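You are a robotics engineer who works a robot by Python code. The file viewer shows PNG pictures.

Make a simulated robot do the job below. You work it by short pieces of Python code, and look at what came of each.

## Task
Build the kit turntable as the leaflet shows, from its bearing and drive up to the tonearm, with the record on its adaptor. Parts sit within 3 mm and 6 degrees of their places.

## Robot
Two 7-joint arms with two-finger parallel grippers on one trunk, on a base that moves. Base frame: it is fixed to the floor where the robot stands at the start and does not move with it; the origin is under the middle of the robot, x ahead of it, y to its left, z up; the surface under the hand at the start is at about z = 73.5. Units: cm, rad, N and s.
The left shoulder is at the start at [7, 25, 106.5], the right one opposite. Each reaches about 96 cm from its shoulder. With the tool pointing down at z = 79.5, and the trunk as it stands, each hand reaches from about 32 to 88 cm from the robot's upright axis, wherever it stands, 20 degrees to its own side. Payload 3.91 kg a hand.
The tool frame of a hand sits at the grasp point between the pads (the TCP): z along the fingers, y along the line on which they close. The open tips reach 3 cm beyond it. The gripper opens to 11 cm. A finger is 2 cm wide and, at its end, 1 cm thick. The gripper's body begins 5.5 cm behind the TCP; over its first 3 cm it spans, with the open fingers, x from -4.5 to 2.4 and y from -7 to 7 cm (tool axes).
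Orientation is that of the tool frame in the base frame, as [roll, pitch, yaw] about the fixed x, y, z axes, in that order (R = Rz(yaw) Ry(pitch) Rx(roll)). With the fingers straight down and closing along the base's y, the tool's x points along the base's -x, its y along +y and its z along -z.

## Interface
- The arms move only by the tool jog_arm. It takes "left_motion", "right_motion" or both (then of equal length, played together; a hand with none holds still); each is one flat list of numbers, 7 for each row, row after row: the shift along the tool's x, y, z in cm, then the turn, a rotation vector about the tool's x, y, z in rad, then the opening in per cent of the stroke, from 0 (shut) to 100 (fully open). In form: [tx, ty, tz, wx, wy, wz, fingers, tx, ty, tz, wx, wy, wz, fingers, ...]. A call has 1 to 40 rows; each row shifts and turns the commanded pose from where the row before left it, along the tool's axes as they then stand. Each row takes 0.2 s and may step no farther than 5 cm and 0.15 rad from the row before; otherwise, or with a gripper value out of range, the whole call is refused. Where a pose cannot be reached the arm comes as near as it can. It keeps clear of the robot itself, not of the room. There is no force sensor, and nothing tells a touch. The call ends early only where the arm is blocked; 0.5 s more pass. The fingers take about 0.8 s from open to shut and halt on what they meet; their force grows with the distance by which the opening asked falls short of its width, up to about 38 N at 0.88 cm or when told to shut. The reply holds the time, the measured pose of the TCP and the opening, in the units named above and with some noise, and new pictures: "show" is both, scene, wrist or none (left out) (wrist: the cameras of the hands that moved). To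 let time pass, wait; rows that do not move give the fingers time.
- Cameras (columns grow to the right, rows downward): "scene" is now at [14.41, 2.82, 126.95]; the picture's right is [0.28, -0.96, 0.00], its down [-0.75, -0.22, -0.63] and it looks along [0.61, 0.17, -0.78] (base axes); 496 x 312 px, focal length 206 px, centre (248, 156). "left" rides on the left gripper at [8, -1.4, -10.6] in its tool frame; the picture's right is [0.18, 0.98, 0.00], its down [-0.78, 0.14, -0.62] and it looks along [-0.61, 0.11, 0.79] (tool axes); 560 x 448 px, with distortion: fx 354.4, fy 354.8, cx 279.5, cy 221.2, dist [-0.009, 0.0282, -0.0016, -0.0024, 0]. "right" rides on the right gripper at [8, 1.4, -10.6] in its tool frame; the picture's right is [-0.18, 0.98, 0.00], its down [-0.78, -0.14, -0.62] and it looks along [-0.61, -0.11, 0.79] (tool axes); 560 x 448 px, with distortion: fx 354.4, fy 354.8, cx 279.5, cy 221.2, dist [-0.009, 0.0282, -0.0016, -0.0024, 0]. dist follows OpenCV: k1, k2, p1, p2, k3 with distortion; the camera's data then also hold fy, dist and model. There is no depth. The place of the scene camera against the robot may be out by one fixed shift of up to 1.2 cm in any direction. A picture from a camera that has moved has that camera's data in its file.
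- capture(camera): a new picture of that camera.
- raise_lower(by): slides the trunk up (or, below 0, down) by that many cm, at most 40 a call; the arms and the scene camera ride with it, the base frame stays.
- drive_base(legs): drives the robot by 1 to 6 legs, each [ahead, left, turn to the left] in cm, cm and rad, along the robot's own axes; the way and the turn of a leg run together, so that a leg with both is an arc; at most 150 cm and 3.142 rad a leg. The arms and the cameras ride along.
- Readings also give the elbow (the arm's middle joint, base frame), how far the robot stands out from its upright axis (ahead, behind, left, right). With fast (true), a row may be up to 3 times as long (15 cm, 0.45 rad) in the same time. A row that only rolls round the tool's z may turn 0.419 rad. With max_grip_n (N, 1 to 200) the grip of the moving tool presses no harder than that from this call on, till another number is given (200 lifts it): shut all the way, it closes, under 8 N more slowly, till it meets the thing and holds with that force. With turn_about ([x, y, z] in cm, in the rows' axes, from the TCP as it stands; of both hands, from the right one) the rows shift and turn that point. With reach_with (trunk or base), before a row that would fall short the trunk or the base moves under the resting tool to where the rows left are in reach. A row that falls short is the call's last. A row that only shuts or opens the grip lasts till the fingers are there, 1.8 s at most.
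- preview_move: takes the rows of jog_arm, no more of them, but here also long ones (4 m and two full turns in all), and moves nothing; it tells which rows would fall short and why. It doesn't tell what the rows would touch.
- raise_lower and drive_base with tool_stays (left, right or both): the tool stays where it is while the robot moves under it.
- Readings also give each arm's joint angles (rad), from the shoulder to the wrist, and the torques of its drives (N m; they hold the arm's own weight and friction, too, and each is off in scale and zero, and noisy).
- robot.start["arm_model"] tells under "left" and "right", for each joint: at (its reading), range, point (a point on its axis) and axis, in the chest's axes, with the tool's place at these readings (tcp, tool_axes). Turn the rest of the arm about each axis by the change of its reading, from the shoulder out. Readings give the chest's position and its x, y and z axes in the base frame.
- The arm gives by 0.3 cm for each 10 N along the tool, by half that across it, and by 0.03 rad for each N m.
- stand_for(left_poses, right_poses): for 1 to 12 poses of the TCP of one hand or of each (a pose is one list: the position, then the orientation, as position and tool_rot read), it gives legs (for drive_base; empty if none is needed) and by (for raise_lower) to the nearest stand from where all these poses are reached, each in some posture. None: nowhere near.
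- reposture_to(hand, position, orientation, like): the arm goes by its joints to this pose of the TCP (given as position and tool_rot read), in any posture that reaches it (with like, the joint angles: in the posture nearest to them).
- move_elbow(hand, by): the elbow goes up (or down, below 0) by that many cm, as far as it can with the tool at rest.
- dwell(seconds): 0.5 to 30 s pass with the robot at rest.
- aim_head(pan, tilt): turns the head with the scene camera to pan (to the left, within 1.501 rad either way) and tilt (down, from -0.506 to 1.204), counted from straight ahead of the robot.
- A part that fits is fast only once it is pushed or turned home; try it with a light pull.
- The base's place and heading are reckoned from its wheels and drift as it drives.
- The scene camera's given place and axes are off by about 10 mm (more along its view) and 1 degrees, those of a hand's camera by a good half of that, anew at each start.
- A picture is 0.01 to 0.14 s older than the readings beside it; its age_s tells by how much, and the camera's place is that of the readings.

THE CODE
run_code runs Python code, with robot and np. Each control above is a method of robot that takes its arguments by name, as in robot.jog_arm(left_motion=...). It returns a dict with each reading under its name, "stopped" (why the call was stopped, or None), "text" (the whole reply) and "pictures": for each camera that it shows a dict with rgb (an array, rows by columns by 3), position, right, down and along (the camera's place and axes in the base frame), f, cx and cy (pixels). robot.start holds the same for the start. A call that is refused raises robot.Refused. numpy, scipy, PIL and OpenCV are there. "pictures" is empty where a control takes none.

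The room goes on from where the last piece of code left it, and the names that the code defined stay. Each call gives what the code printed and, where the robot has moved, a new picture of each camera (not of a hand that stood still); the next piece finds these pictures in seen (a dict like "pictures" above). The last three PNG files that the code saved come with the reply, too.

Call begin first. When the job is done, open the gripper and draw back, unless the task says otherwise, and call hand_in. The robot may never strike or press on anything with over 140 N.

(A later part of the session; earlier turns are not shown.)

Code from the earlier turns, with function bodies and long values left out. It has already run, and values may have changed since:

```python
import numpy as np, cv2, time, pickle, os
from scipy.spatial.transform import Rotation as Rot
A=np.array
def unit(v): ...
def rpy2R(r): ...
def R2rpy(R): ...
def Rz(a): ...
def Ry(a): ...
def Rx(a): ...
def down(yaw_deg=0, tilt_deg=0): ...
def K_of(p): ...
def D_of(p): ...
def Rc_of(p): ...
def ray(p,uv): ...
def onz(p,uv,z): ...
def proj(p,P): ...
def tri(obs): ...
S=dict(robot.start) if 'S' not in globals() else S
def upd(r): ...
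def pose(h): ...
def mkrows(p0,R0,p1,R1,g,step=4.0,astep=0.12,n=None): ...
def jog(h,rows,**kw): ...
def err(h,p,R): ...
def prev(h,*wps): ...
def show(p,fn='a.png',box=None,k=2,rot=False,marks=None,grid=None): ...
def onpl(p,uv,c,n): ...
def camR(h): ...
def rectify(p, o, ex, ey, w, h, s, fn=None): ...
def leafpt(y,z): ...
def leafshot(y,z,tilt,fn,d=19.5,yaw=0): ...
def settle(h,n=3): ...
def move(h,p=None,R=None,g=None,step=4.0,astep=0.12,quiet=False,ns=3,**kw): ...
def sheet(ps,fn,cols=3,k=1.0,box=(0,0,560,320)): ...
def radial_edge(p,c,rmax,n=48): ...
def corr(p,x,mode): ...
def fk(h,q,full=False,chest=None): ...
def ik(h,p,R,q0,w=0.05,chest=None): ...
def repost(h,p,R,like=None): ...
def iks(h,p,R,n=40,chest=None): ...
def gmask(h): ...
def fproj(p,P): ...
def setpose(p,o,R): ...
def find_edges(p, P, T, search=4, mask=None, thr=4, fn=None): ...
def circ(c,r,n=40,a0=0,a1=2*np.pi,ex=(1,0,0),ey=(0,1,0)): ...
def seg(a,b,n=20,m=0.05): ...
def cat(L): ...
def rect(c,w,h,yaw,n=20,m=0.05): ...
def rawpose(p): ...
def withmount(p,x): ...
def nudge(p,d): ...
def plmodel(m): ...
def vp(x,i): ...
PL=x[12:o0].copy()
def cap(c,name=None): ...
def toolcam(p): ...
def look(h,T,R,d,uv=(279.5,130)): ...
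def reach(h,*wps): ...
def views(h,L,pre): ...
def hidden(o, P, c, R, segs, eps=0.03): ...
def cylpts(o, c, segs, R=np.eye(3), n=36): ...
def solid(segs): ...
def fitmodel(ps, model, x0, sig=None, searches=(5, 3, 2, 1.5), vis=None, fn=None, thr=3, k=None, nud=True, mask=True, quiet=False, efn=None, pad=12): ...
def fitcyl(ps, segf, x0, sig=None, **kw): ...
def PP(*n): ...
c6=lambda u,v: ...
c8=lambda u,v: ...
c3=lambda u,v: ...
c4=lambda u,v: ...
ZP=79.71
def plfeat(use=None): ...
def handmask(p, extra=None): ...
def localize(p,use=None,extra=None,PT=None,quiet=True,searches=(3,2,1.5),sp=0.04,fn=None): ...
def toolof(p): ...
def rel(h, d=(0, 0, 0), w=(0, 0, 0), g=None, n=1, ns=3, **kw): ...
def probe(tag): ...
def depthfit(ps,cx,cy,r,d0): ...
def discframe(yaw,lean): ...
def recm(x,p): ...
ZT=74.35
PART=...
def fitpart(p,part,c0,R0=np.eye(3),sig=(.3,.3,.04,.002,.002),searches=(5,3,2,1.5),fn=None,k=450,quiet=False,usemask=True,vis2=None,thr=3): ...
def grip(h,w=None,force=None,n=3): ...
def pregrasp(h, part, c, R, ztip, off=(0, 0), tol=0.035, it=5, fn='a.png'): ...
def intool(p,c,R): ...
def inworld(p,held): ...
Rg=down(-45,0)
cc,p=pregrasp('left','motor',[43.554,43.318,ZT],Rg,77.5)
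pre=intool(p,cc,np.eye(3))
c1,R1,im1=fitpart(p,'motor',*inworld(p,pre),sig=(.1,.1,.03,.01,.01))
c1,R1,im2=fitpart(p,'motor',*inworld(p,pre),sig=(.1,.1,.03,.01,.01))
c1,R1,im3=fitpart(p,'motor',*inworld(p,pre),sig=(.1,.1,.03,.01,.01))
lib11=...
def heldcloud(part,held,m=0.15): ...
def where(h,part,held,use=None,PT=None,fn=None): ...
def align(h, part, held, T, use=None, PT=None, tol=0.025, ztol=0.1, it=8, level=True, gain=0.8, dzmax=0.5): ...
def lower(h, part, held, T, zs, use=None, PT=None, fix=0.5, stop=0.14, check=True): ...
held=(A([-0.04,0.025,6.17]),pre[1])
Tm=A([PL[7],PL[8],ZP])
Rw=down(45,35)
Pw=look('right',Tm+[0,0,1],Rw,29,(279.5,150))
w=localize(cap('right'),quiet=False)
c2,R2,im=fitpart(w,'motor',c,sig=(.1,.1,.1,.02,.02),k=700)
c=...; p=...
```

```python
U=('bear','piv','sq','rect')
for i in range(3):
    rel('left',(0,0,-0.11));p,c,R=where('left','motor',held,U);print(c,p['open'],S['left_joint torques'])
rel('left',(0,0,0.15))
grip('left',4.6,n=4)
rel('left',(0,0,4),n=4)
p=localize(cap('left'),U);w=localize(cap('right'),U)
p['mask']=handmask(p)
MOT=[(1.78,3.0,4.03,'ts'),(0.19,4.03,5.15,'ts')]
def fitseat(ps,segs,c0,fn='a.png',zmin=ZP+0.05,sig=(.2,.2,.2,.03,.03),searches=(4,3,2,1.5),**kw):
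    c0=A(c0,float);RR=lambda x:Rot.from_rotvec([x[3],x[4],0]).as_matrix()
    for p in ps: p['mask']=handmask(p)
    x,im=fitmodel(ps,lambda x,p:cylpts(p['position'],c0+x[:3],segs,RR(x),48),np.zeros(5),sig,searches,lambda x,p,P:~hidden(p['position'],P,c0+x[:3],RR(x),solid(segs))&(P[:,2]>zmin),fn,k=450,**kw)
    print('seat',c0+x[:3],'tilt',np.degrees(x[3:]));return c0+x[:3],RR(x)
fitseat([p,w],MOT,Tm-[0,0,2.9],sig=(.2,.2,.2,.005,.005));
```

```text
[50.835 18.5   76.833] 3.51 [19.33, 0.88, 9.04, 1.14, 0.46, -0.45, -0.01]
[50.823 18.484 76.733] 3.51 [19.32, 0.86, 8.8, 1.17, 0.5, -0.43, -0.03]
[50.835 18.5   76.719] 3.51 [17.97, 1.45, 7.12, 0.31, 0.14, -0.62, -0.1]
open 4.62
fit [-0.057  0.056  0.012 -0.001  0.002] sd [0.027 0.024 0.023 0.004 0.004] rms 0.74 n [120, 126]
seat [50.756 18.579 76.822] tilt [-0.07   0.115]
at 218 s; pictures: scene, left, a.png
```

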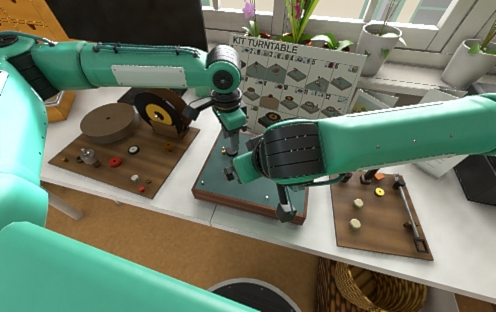

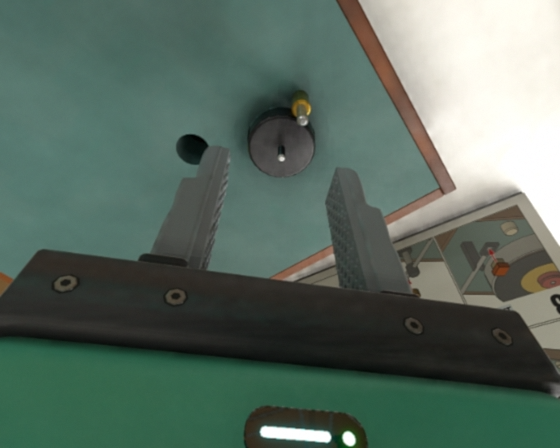

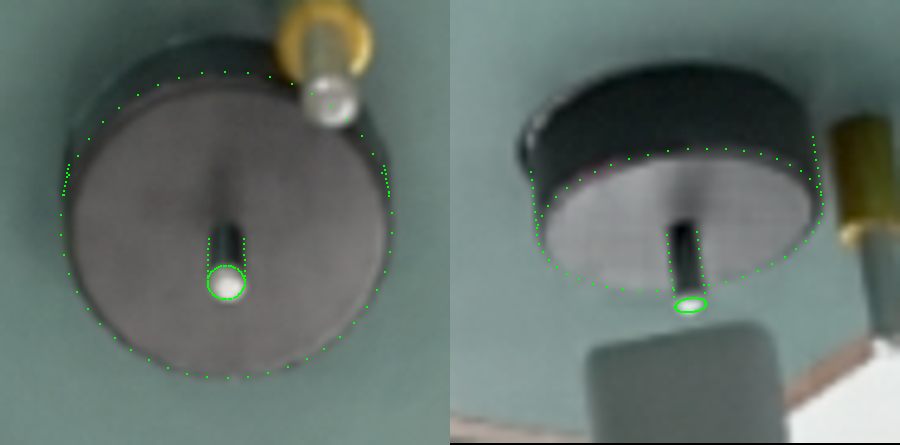

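```python
Tb=A([PL[1],PL[2],ZP])
Pw=look('right',Tb+[0,0,1],Rw,32,(279.5,150));print(Pw)
if reach('right',(Pw,Rw)): move('right',Pw,Rw)
move('left',[48,22,90],Rg)
move('left',[36.28,44.67,88],Rg,g=3.4/11*100)
move('left',[36.28,44.67,80],Rg)
cc,p=pregrasp('left','pad',[36.279,44.668,ZT],Rg,76.0,it=3)
cc,p=pregrasp('left','pad',[36.279,44.668,ZT],Rg,74.87)
```

```text
[36.106  3.164 92.376]
right at [35.92  3.23 92.4 ] err [ 0.186 -0.066 -0.024] [-0.132 -0.04  -0.039] open 11.0
left at [47.87 22.08 90.08] err [ 0.13 -0.08 -0.08] [ 0.145 -0.308  0.068] open 4.62
left at [36.2  44.89 88.14] err [ 0.08 -0.22 -0.14] [-0.025  0.348 -0.219] open 3.37
left at [36.41 44.39 80.01] err [-0.13  0.28 -0.01] [-0.065  0.307 -0.218] open 3.37
part [36.381 44.696 74.286] d [-0.138  0.38  -1.001] w [-0.071  0.354 -0.185]
part [36.334 44.704 74.28 ] d [ 0.14  -0.013  0.154] w [-0.205 -0.191  0.093]
part [36.282 44.664 74.278] d [-0.018  0.017 -0.016] w [-0.19  -0.203  0.114]
part [36.279 44.663 74.28 ] d [-0.02   0.017 -1.146] w [-0.19  -0.203  0.114]
part [36.377 44.643 74.302] d [ 0.136 -0.02  -0.112] w [ 0.369 -0.089  0.11 ]
part [36.425 44.523 74.281] d [-0.075 -0.021  0.023] w [-0.221  0.239 -0.4  ]
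part [36.417 44.571 74.291] d [-0.056 -0.044  0.049] w [-0.121  0.174  0.147]
part [36.418 44.612 74.304] d [ 0.039  0.028 -0.082] w [-0.007 -0.426  0.107]
at 230 s; pictures: scene, right, left, a.png
```

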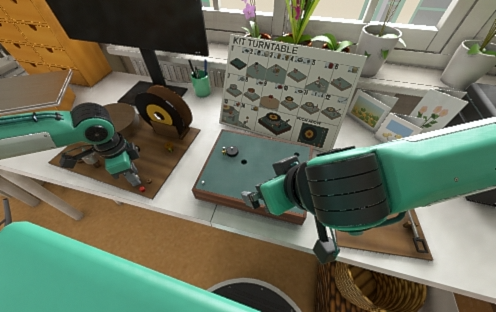

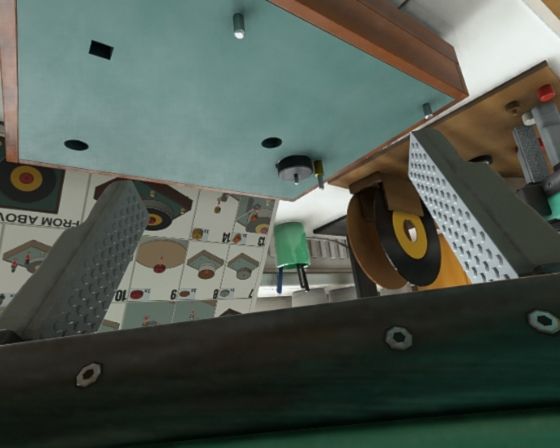

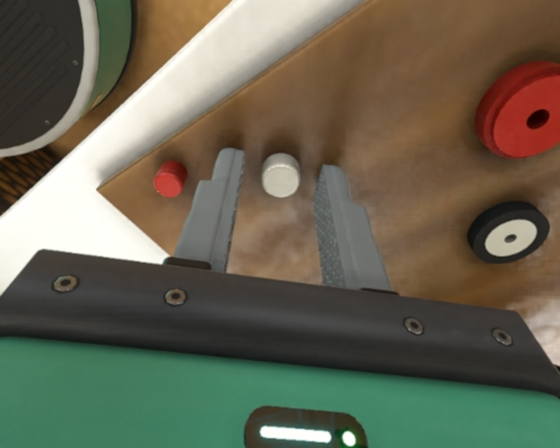

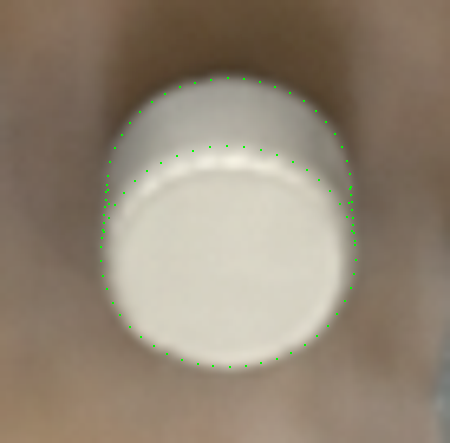

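```python
lib12=r'''
def handhulls(t,R,op):
    o=op/2;out=[]
    for s in(-1,1):
        for pts in([[x,s*y,z] for x in(-1,1) for y in(o,o+1.05) for z in(3,0)],[[x,s*y,z] for x in(-1.1,1.1) for y,z in((o,1),(o+1.9,.6),(o,-5.5),(o+2.8,-5.5))]): out.append(t+A(pts)@R.T)
    out.append(t+A([[x,y,z] for x in(-4.5,2.4) for y in(-7,7) for z in(-5.3,-12)])@R.T)
    return out
def hullmask(p,hulls,er=2):
    m=np.ones((448,560),np.uint8)
    for H in hulls:
        if (((H-p['position'])@p['R'][:,2])<1).any(): continue
        cv2.fillConvexPoly(m,cv2.convexHull(np.round(fproj(p,H)).astype('i4')),0)
    return cv2.erode(m,np.ones((2*er+1,2*er+1),np.uint8),borderValue=1)
def other(h): return 'right' if h=='left' else 'left'
def witness(h,p,part,held,use=None,PT=None):
    w=cap(other(h));t,R=toolof(p);hl=handhulls(t,R,p['open'])
    tw,Rw=toolof(w);ex=[(H-tw)@Rw for H in hl+[t+Q@R.T for Q in heldcloud(part,held)] if (((H-w['position'])@w['R'][:,2])>1).all()]
    w=localize(w,use,ex,PT=PT);w['mask']=handmask(w)&hullmask(w,hl);return w
def fit2(h,part,held,use=None,PT=None,sig=(.15,.15,.1,.02,.02),fn='a.png',searches=(4,3,2,1.5),thr=3,zmin=0):
    p,c0,R0=where(h,part,held,use,PT);w=witness(h,p,part,held,use,PT);p['mask']=handmask(p);segs=PART[part]
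    RR=lambda x:Rot.from_rotvec([x[3],x[4],0]).as_matrix()@R0
    x,im=fitmodel([p,w],lambda x,q:cylpts(q['position'],c0+x[:3],segs,RR(x),48),np.zeros(5),sig,searches,lambda x,q,P:~hidden(q['position'],P,c0+x[:3],RR(x),solid(segs))&(P[:,2]>zmin),fn,k=550,nud=False,thr=thr,pad=16)
    new=intool(p,c0+x[:3],RR(x));print('held',held[0],'->',new[0],'tilt',np.degrees(np.cross(RR(x)[:,2],[0,0,1.]))[:2]);return new,p,w
def take(h,part,p,cc,width,force,lift=8,n=6):
    pre=intool(p,cc,np.eye(3));print('pre',pre[0])
    grip(h,width+0.7);grip(h,None,force,n=n)
    rel(h,(0,0,1.5),n=3,ns=0);rel(h,(0,0,lift-1.5),n=max(2,int(np.ceil(lift/3))))
    p=cap(h);c1,R1,im=fitpart(p,part,*inworld(p,pre),sig=(.15,.15,.015,.004,.004));held=(intool(p,c1,R1)[0],pre[1]);print('held',held[0],'open',p['open']);im.save('b.png')
    return held
'''
open('lib12.py','w').write(lib12); exec(lib12)
held=take('left','pad',p,cc,1.76,12,lift=10)
move('left',[48.5,14.1,88],Rg)
p,c=align('left','pad',held,Tb+[0,0,0.7],use=U,it=2)
held2,p,w=fit2('left','pad',held,U)
```

```text
pre [-0.011  0.05   3.647]
open 2.46
open 1.64
fit [ 0.008 -0.042  0.002  0.002  0.001] sd [0.015 0.014 0.015 0.004 0.004] rms 0.67 n [33]
held [-0.046  0.027  3.645] open 1.64
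left at [48.73 14.05 88.23] err [-0.23  0.05 -0.23] [ 0.024 -0.105  0.298] open 1.64
  d [-0.186  0.047 -4.169] tilt [0.044 0.3  ]
  d [ 0.146 -0.067  0.187] tilt [0.138 0.388]
fit [-0.059  0.043  0.075  0.024  0.03 ] sd [0.036 0.025 0.067 0.015 0.014] rms 0.60 n [33, 0]
held [-0.046  0.027  3.645] -> [0.026 0.015 3.57 ] tilt [-1.262 -1.337]
at 240 s; pictures: scene, left, b.png, a.png
```

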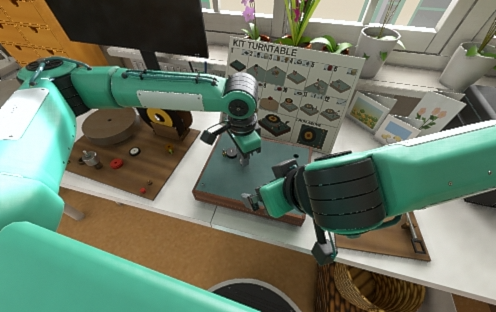

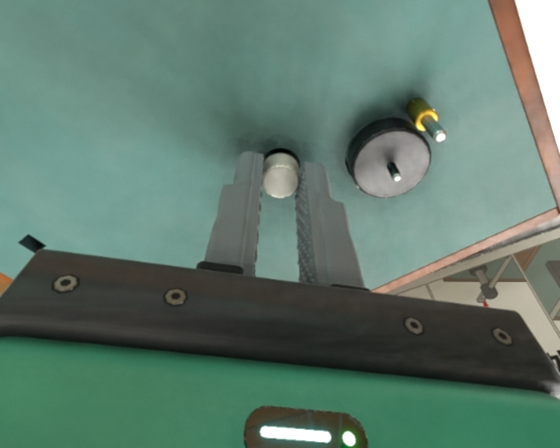

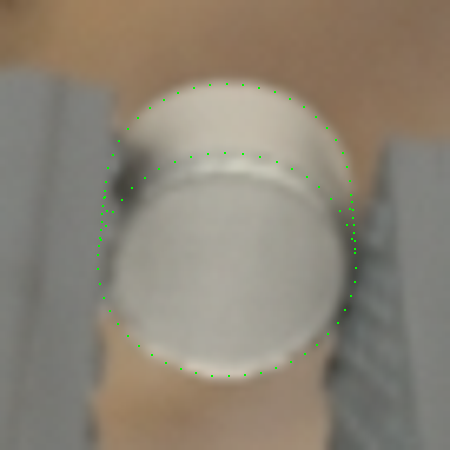

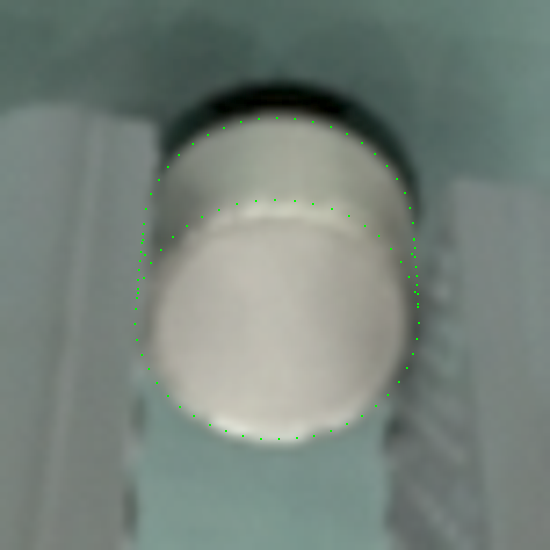

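```python
move('left',[48.5,14.1,93.5],Rg)
held2,p,w=fit2('left','pad',held,U,sig=(.15,.15,.1,.005,.005))
u,v=fproj(w,inworld(p,held)[0])[0];show(w,'b.png',box=(u-40,v-30,u+40,v+50),k=9)
```

```text
left at [48.69 14.06 93.48] err [-0.19  0.04  0.02] [-0.388 -0.261 -0.275] open 1.64
fit [-0.112  0.052  0.228  0.002  0.003] sd [0.016 0.013 0.016 0.005 0.005] rms 0.76 n [33, 13]
held [-0.046  0.027  3.645] -> [ 0.072 -0.015  3.418] tilt [-0.463  0.028]
at 241 s; pictures: scene, left, a.png, b.png
```

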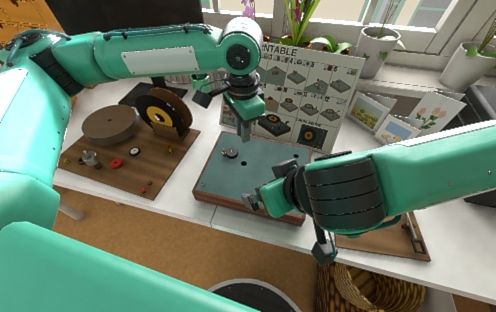

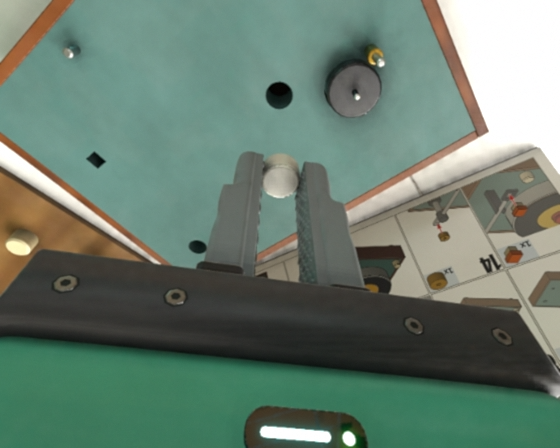

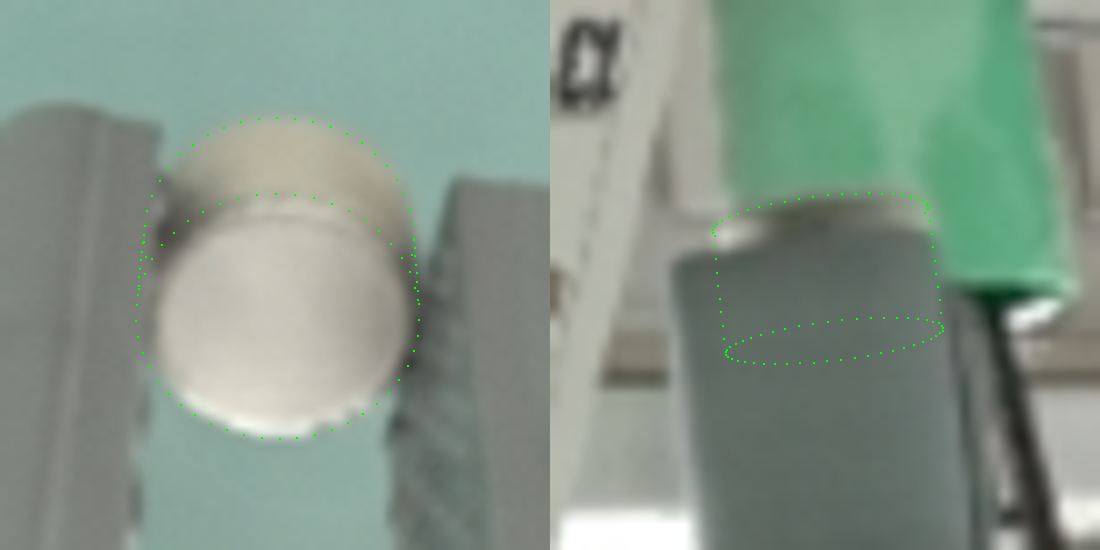

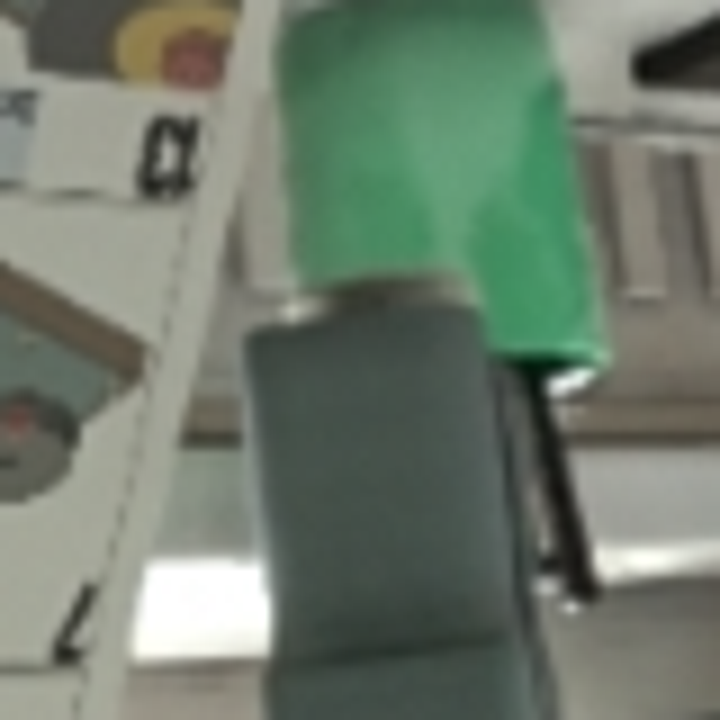

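```python
held=(A([0.06,0.0,3.43]),held[1])
move('left',[48.5,14.1,85.5],Rg)
p,c=align('left','pad',held,Tb+[0,0,0.35],use=U)
p,c,ok=lower('left','pad',held,Tb,[ZP+0.1,ZP-0.1,ZP-0.25,ZP-0.38],use=U,check=False,stop=0.12)
print(S['left_joint torques'])
show(p,'a.png',box=(230,120,330,220),k=8)
```

```text
left at [48.37 14.17 85.67] err [ 0.13 -0.07 -0.17] [ 0.106 -0.186 -0.333] open 1.64
  d [ 0.19  -0.071 -2.087] tilt [0.169 0.229]
  d [-0.087  0.132 -0.013] tilt [0.202 0.272]
  d [-0.026  0.023 -0.047] tilt [0.162 0.253]
  d [ 0.062  0.001 -0.045] tilt [-0.049  0.096]
  d [ 0.059 -0.004 -0.036] tilt [-0.052  0.087]
  d [ 0.056 -0.002 -0.039] tilt [-0.053  0.092]
  d [-0.064 -0.102  0.117] tilt [-0.117  0.08 ]
  d [ 0.073  0.072 -0.12 ] tilt [-0.118  0.059]
  z 79.81 lag -0.04 off [ 0.101 -0.023]  open 1.64
  z 79.61 lag 0.02 off [-0.069 -0.034]  open 1.64
  z 79.46 lag -0.03 off [-0.051 -0.096]  open 1.64
  z 79.33 lag -0.01 off [0.038 0.089]  open 1.64
[20.32, 1.72, 9.81, 0.41, -0.24, 0.0, -0.02]
at 254 s; pictures: scene, left, a.png
```

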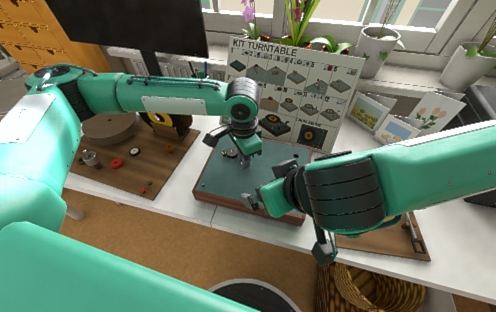

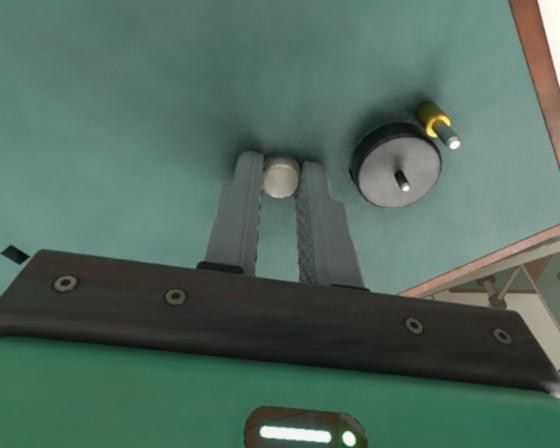

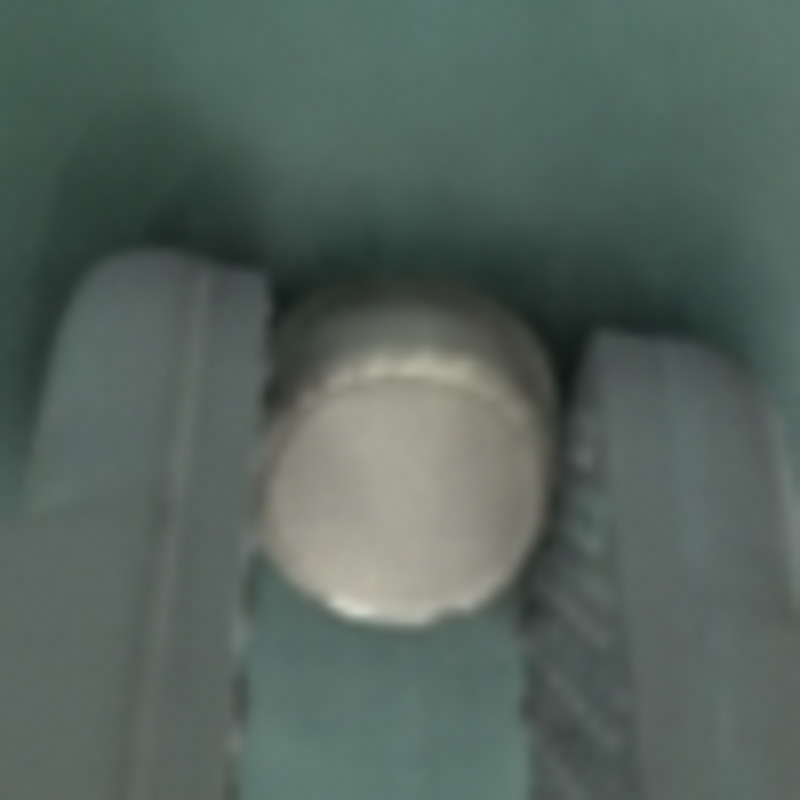

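```python
grip('left',2.6,n=5)
p=cap('left');a=show(p,None,box=(230,120,330,220),k=6)
rel('left',(0,0,4),n=3)
Rv=down(-45,-15);move('left',look('left',Tb,Rv,20,(279.5,70)),Rv,g=60)
p=localize(cap('left','pad_in'),U);u,v=fproj(p,Tb)[0];b=show(p,None,box=(u-40,v-40,u+40,v+40),k=7.5,marks=[fproj(p,circ(Tb-[0,0,1.9],0.85,40)[0])])
sheet([a,b],'a.png',cols=2)
```

```text
open 2.56
left at [52.54 10.9  86.7 ] err [-0.006 -0.023  0.136] [ 0.214 -0.068 -0.042] open 6.56
at 259 s; pictures: scene, left, a.png
```

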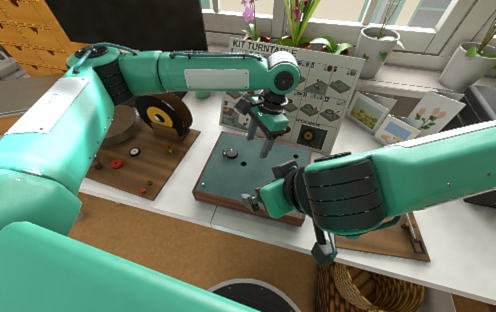

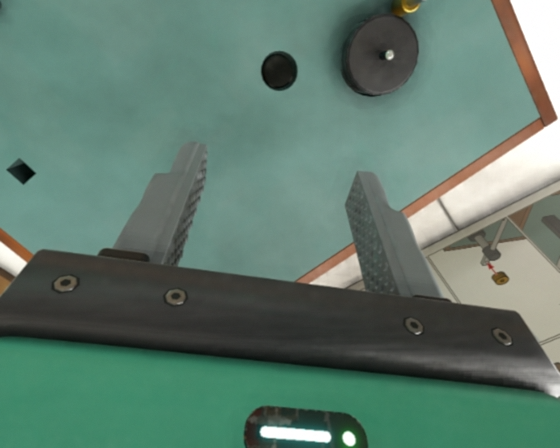

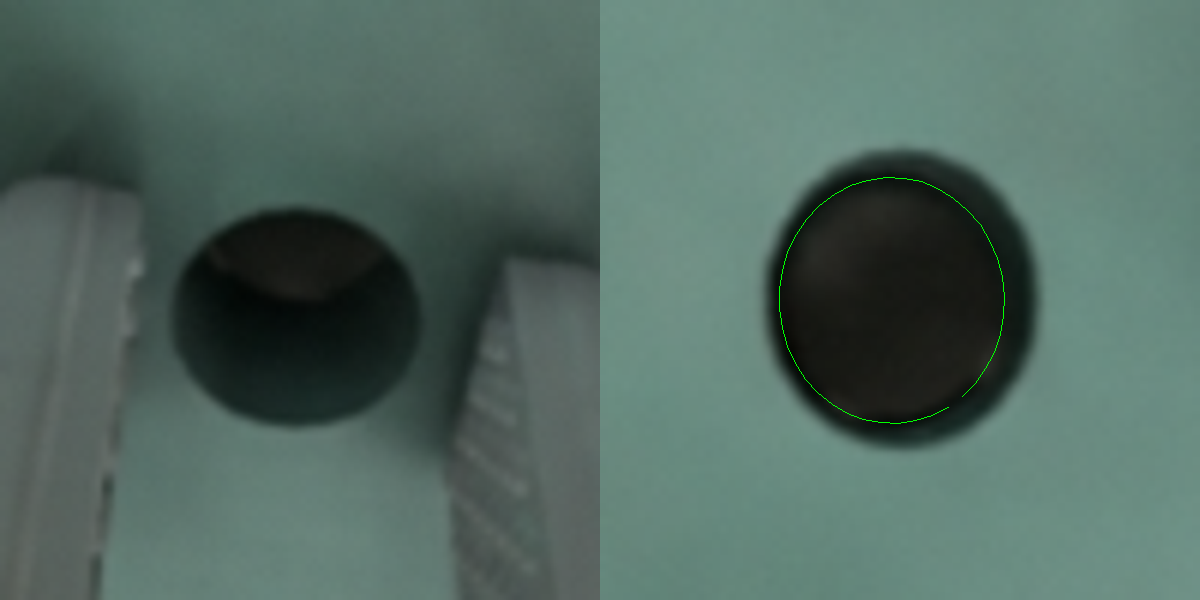

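```python
move('left',[50.8,18.5,88],Rg,g=60)
def probe(tag):
    p=cap('left');q=localize(p,U);t,R=toolof(q);print(tag,'true',t,'raw-true',p['raw'][0]-t,'rot',np.degrees(Rot.from_matrix(R@down(-45,0).T).as_rotvec()),S['left_joint angles'],S['chest position'],S['t']);return q
probe('0')
for by in(-0.3,-0.3,-0.3,-0.15,-0.15,-1,1,1.2):
    try:
        r=upd(robot.raise_lower(by=by));probe(by)
    except robot.Refused as e: print(by,e)
settle('left');probe('s')
```

```text
left at [50.82 18.48 88.22] err [-0.02  0.02 -0.22] [-0.146 -0.016  0.011] open 6.56
0 true [50.8   18.464 88.172] raw-true [ 0.007 -0.015 -0.017] rot [0.154 0.023 0.014] [1.527, 0.808, -1.532, 2.035, 1.545, -1.593, 0.442] [0.5, 0.09, 107.86] 260.6
-0.3 true [50.797 18.508 87.87 ] raw-true [-0.02   0.036  0.065] rot [0.133 0.036 0.009] [1.517, 0.808, -1.525, 2.035, 1.538, -1.595, 0.442] [0.38, 0.15, 107.66] 261.3
-0.3 true [50.807 18.43  87.615] raw-true [-0.09  -0.022  0.016] rot [ 0.156 -0.029  0.068] [1.531, 0.806, -1.538, 2.035, 1.545, -1.59, 0.442] [0.41, 0.14, 107.27] 262.1
-0.3 true [50.843 18.475 87.235] raw-true [ 0.021 -0.076  0.012] rot [0.185 0.098 0.057] [1.522, 0.808, -1.529, 2.035, 1.539, -1.593, 0.442] [0.36, 0.07, 107.03] 262.8
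-0.15 true [50.815 18.497 87.199] raw-true [ 0.017 -0.078  0.005] rot [0.184 0.08  0.066] [1.536, 0.808, -1.534, 2.037, 1.552, -1.593, 0.442] [0.45, 0.11, 106.53] 263.6
-0.15 true [50.817 18.47  86.98 ] raw-true [ 0.027 -0.023  0.015] rot [0.189 0.019 0.033] [1.532, 0.808, -1.536, 2.035, 1.546, -1.592, 0.442] [0.46, 0.12, 106.53] 264.3
-1 true [50.774 18.511 86.052] raw-true [-0.021  0.005 -0.033] rot [0.168 0.013 0.012] [1.532, 0.81, -1.532, 2.037, 1.548, -1.593, 0.442] [0.45, 0.12, 105.63] 265.2
1 true [50.824 18.512 86.884] raw-true [-0.045  0.003 -0.029] rot [0.162 0.084 0.046] [1.529, 0.81, -1.534, 2.035, 1.545, -1.592, 0.442] [0.36, 0.08, 106.61] 266.1
1.2 true [50.817 18.467 88.148] raw-true [-0.009 -0.099  0.015] rot [0.202 0.121 0.027] [1.532, 0.808, -1.534, 2.035, 1.548, -1.593, 0.442] [0.32, 0.08, 107.68] 266.9
s true [50.788 18.462 88.197] raw-true [-0.001 -0.099  0.008] rot [0.202 0.028 0.03 ] [1.534, 0.808, -1.534, 2.037, 1.548, -1.593, 0.442] [0.3, 0.08, 107.68] 267.6
at 268 s; pictures: scene, left
```

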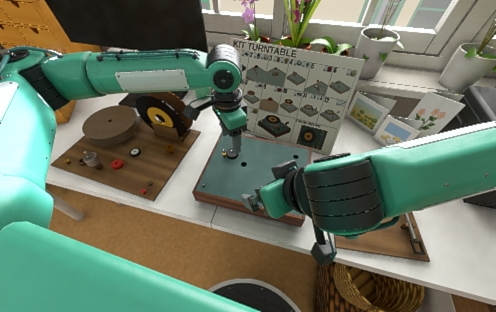

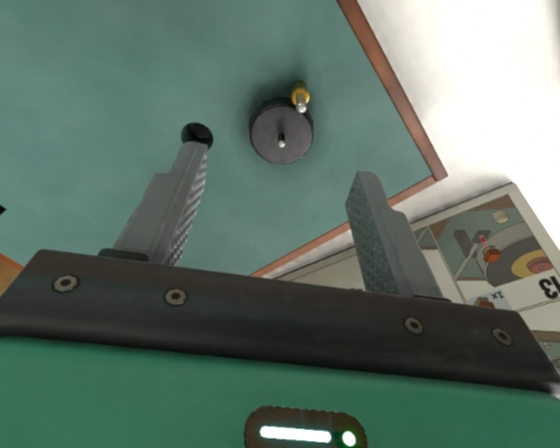

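```python
ps=[localize(cap('left'),U)]
for yaw,tilt in[(-95,15),(-20,20)]:
    Rv=down(yaw,tilt);P=look('left',Tm+[0,0,1.5],Rv,21,(279.5,120))
    if reach('left',(P,Rv)): move('left',P,Rv,g=100);ps.append(localize(cap('left'),U))
ps.append(localize(cap('right'),U))
for p in ps:p['mask']=handmask(p)
xms,im=fitcyl(ps,lambda x:[(x[2],ZP+0.15,x[3],'ts'),(x[4],x[3],x[5],'tsb')],[50.8,18.53,1.78,80.84,0.19,81.95],searches=(3,2,1.5),fn='a.png',k=400)
xsh,im=fitcyl(ps,lambda x:[(x[2],xms[3],x[3],'tsb')],[xms[0],xms[1],0.19,xms[5]],searches=(2,1.5),fn='b.png',k=400,pad=5)
move('left',[46,24,92],Rg,g=3/11*100)
Ru=down(-20,0)
move('left',[37,50,90],Ru);move('left',[35.6,70.6,88],Ru);move('left',[35.6,70.6,81],Ru)
cc,p=pregrasp('left','pulley',[35.59,70.6,ZT],Ru,76.5,it=2,fn='c.png')
```

```text
left at [51.09 20.44 89.35] err [-0.034 -0.156  0.02 ] [0.19  0.072 0.064] open 10.98
left at [48.34 19.35 89.15] err [0.172 0.103 0.034] [-0.116  0.404 -0.061] open 10.98
fit [50.784 18.581  1.772 80.89   0.173 81.952] sd [0.014 0.012 0.004 0.019 0.003 0.019] rms 0.73 n [124, 126, 123, 128]
fit [50.786 18.568  0.182 81.9  ] sd [0.013 0.012 0.003 0.012] rms 0.65 n [77, 76, 75, 77]
left at [46.06 23.9  92.16] err [-0.06  0.1  -0.16] [ 0.024 -0.105  0.183] open 7.99
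left at [37.01 49.93 90.06] err [-0.01  0.07 -0.06] [-0.07  -0.462 -0.371] open 4.1
left at [35.51 70.54 88.05] err [ 0.09  0.06 -0.05] [-0.257  0.398 -0.085] open 3.24
left at [35.49 70.6  80.93] err [0.11 0.   0.07] [ 0.076 -0.393 -0.142] open 3.18
part [35.639 70.605 74.353] d [ 0.151 -0.012 -1.381] w [ 0.045 -0.407 -0.135]
part [35.676 70.533 74.371] d [-0.08   0.012  0.035] w [-0.059  0.21   0.102]
at 282 s; pictures: scene, left, a.png, b.png, c.png
```

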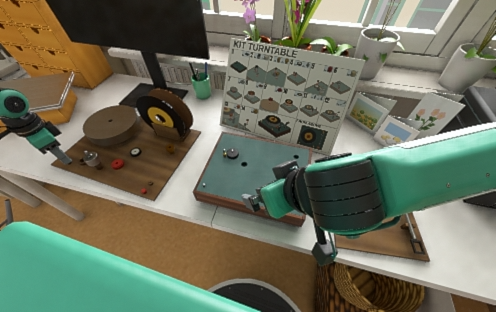

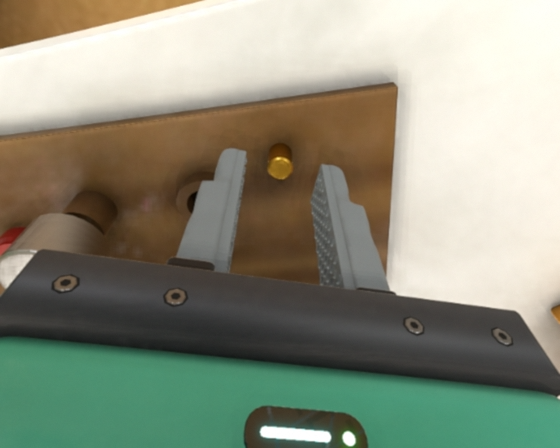

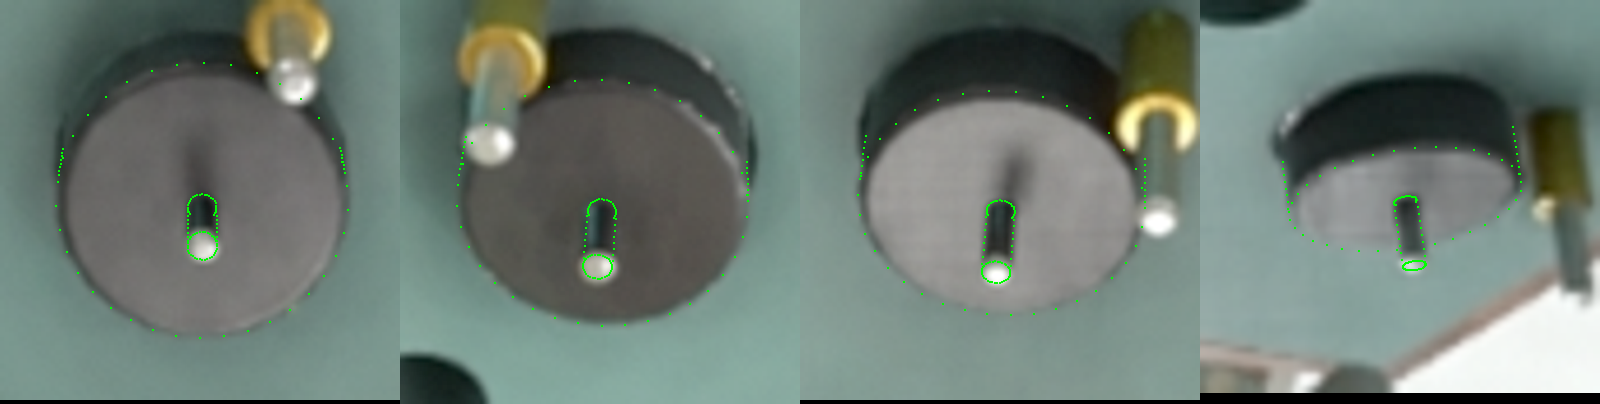

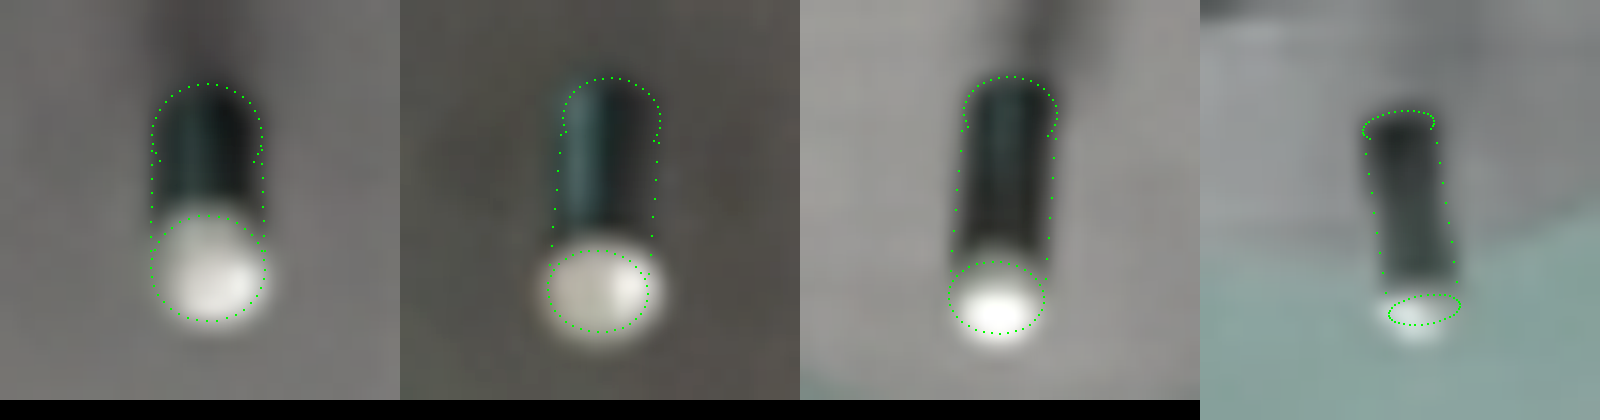

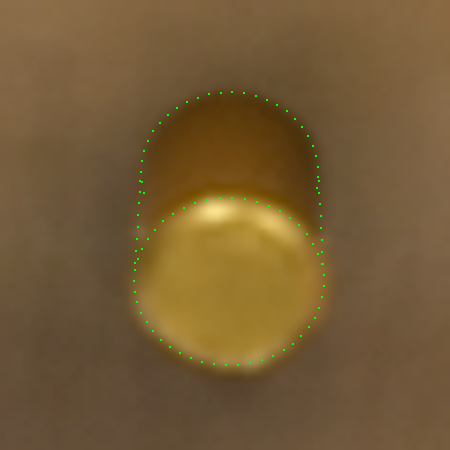

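```python
Tsh=A([50.785,18.575,82.0])
cc,p=pregrasp('left','pulley',[35.62,70.58,ZT],Ru,75.1,it=3,fn=None)
held=take('left','pulley',p,cc,1.2,12,lift=12)
move('left',[38,50,92],Ru);move('left',[50.8,18.6,92],Rg)
held2,p,w=fit2('left','pulley',held,U,sig=(.15,.15,.15,.01,.01))
```

```text
part [35.681 70.536 74.364] d [-0.076  0.014 -1.365] w [-0.059  0.21   0.102]
part [35.545 70.638 74.368] d [-0.01  -0.015 -0.062] w [ 0.182 -0.044  0.177]
pre [ 0.004 -0.015  3.794]
open 2.01
open 1.13
fit [0.037 0.035 0.004 0.001 0.003] sd [0.015 0.022 0.015 0.004 0.004] rms 0.70 n [26]
held [-0.019  0.031  3.79 ] open 1.13
left at [37.83 50.06 91.86] err [ 0.17 -0.06  0.14] [-0.242  0.271  0.03 ] open 1.13
left at [50.67 18.45 92.2 ] err [ 0.13  0.15 -0.2 ] [ 0.47  -0.065  0.012] open 1.13
fit [-0.042  0.004  0.054  0.005  0.004] sd [0.017 0.013 0.014 0.008 0.009] rms 0.38 n [25, 29]
held [-0.019  0.031  3.79 ] -> [0.013 0.003 3.736] tilt [ 0.042 -0.171]
at 295 s; pictures: scene, left, b.png, a.png
```

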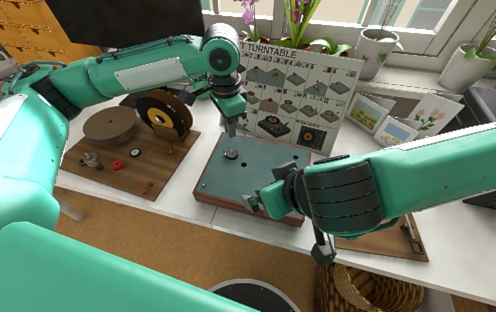

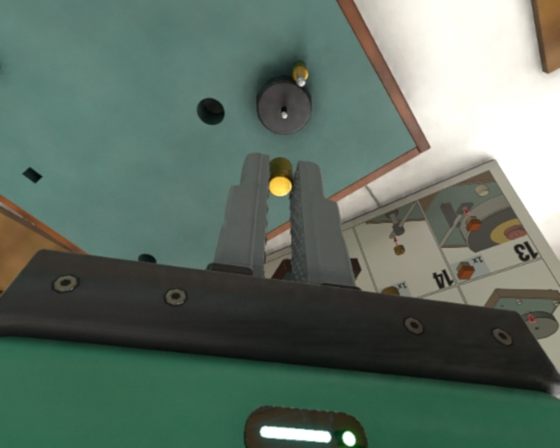

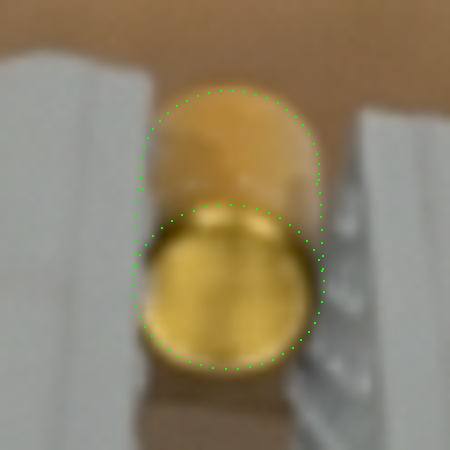

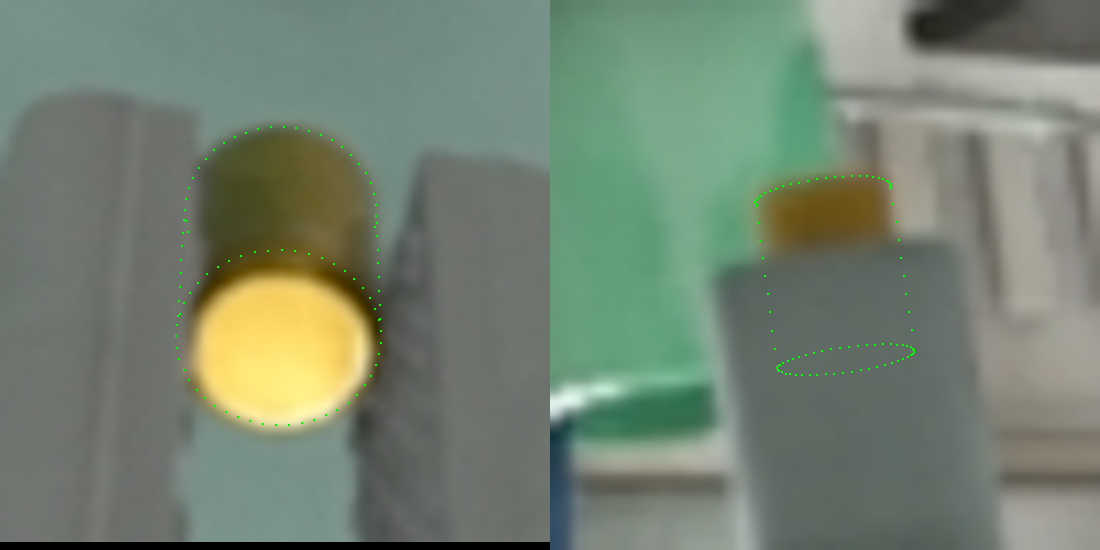

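```python
lib13=r'''
def lower(h,part,held,T,zs,use=None,PT=None,fix=0.0,stop=0.14,check=True,trunk=True,zvis=None):
    p,c,R=where(h,part,held,use,PT);zc=c[2];tq0=A(S[h+'_joint torques'])
    s0=fitpart(p,part,c,R,sig=(.03,.03,.3,.003,.003),quiet=True,searches=(3,2,1.5),vis2=lambda P:P[:,2]>c[2]+0.3)[0][2]-c[2] if check else 0
    for z in zs:
        dz=z-zc;zc=z;e=A(T[:2])-c[:2]
        if fix and np.linalg.norm(e)>0.05: rel(h,[e[0]*fix,e[1]*fix,0],ns=2)
        if trunk: upd(robot.raise_lower(by=float(dz)))
        else: rel(h,[0,0,dz],n=max(1,int(np.ceil(abs(dz)/0.15))))
        p,c,R=where(h,part,held,use,PT);s='';slip=0
        if check:
            c2,R2,im=fitpart(p,part,c+[0,0,s0],R,sig=(.03,.03,.3,.003,.003),quiet=True,vis2=lambda P:P[:,2]>max(c[2]+0.3,zvis or 0),searches=(4,2,1.5));slip=c2[2]-c[2]-s0;s='slip %.2f'%slip
        print('  z %.2f lag %.2f'%(z,c[2]-z),'off',c[:2]-A(T[:2]),s,'open',p['open'],'dtq',A(S[h+'_joint torques'])-tq0)
        if c[2]-z>stop or slip>0.15: print('  CONTACT');return p,c,False
    return p,c,True
def pair(h,P,r=35,fn='a.png'):
    ims=[]
    for k in(h,other(h)):
        q=cap(k);u,v=fproj(q,P)[0];ims.append(show(q,None,box=(u-r,v-r,u+r,v+r),k=350/r).point(lambda v:int(255*(v/255)**0.8)).rotate(180))
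    sheet(ims,fn,cols=2)
'''
open('lib13.py','w').write(lib13); exec(lib13)
held=(A([0.01,0.015,3.745]),held2[1])
PTm=cat([plfeat(U),circ([xms[0],xms[1],xms[3]],xms[2],40)])
move('left',[50.8,18.6,87.5],Rg)
p,c=align('left','pulley',held,Tsh+[0,0,0.3],PT=PTm,tol=0.03,gain=0.6,it=10)
pair('left',Tsh)
```

```text
left at [50.87 18.63 87.52] err [-0.07 -0.03 -0.02] [-0.348  0.186  0.012] open 1.13
  d [-0.116 -0.092 -1.51 ] tilt [-0.721  0.051]
  d [-0.14  -0.075  0.015] tilt [-0.219  0.111]
  d [-0.061 -0.003  0.031] tilt [-0.061 -0.43 ]
  d [0.031 0.006 0.034] tilt [0.31  0.104]
  d [-0.029 -0.001  0.039] tilt [-0.084 -0.137]
at 300 s; pictures: scene, left, a.png
```

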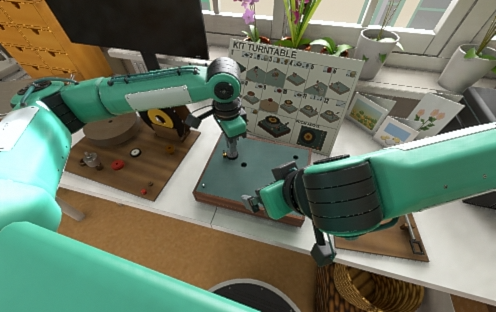

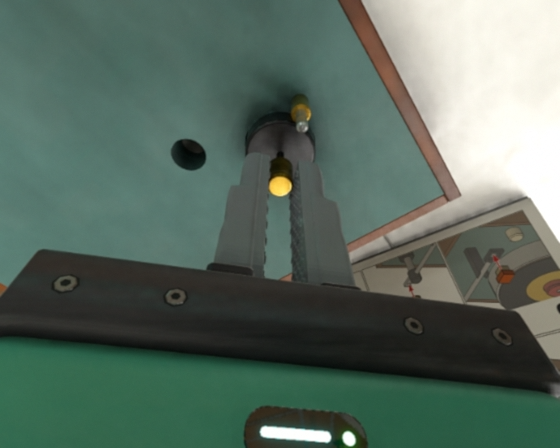

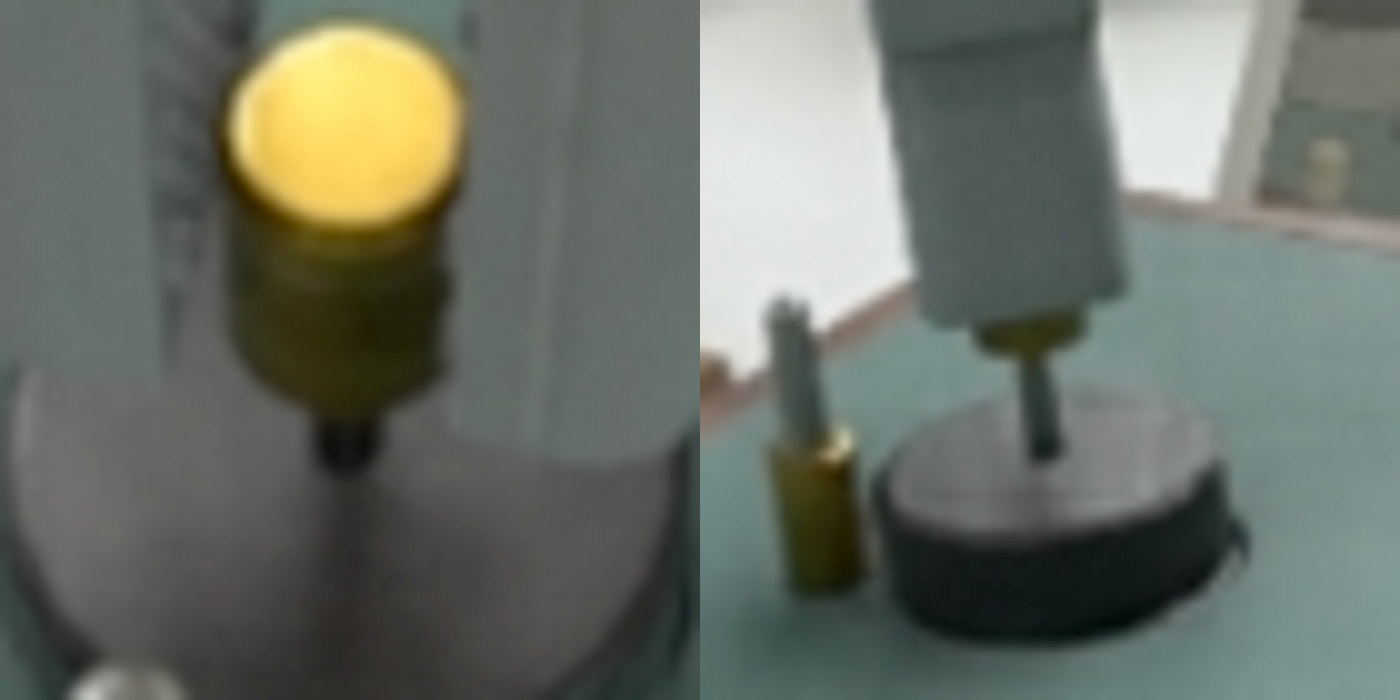

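```python
p,c,ok=lower('left','pulley',held,Tsh,[82.0,81.8,81.6,81.35,81.1,80.95,80.8,80.65],PT=PTm)
pair('left',Tsh)
```

```text
z 82.00 lag -0.01 off [0.039 0.022] slip 0.00 open 1.13 dtq [-0.52  0.86 -0.11 -0.05  0.03  0.01 -0.07]
  z 81.80 lag 0.01 off [ 0.039 -0.023] slip 0.00 open 1.13 dtq [-0.47  0.81  0.07  0.13 -0.03  0.06 -0.08]
  z 81.60 lag 0.03 off [0.019 0.012] slip -0.00 open 1.13 dtq [-0.61  0.83 -0.31 -0.01 -0.03  0.04 -0.07]
  z 81.35 lag -0.02 off [ 0.043 -0.03 ] slip -0.00 open 1.13 dtq [-0.21  0.85 -0.12  0.23  0.03  0.04 -0.06]
  z 81.10 lag 0.06 off [ 0.039 -0.028] slip -0.00 open 1.13 dtq [-0.62  0.08 -0.54 -0.22 -0.06  0.02  0.  ]
  z 80.95 lag 0.09 off [0.009 0.009] slip 0.00 open 1.13 dtq [-1.06  0.37 -1.24 -0.64  0.05  0.   -0.06]
  z 80.80 lag 0.24 off [0.01  0.013] slip 0.01 open 1.13 dtq [-2.37  0.81 -1.96 -0.65 -0.03 -0.01  0.  ]
  CONTACT
at 305 s; pictures: scene, right, left, a.png
```

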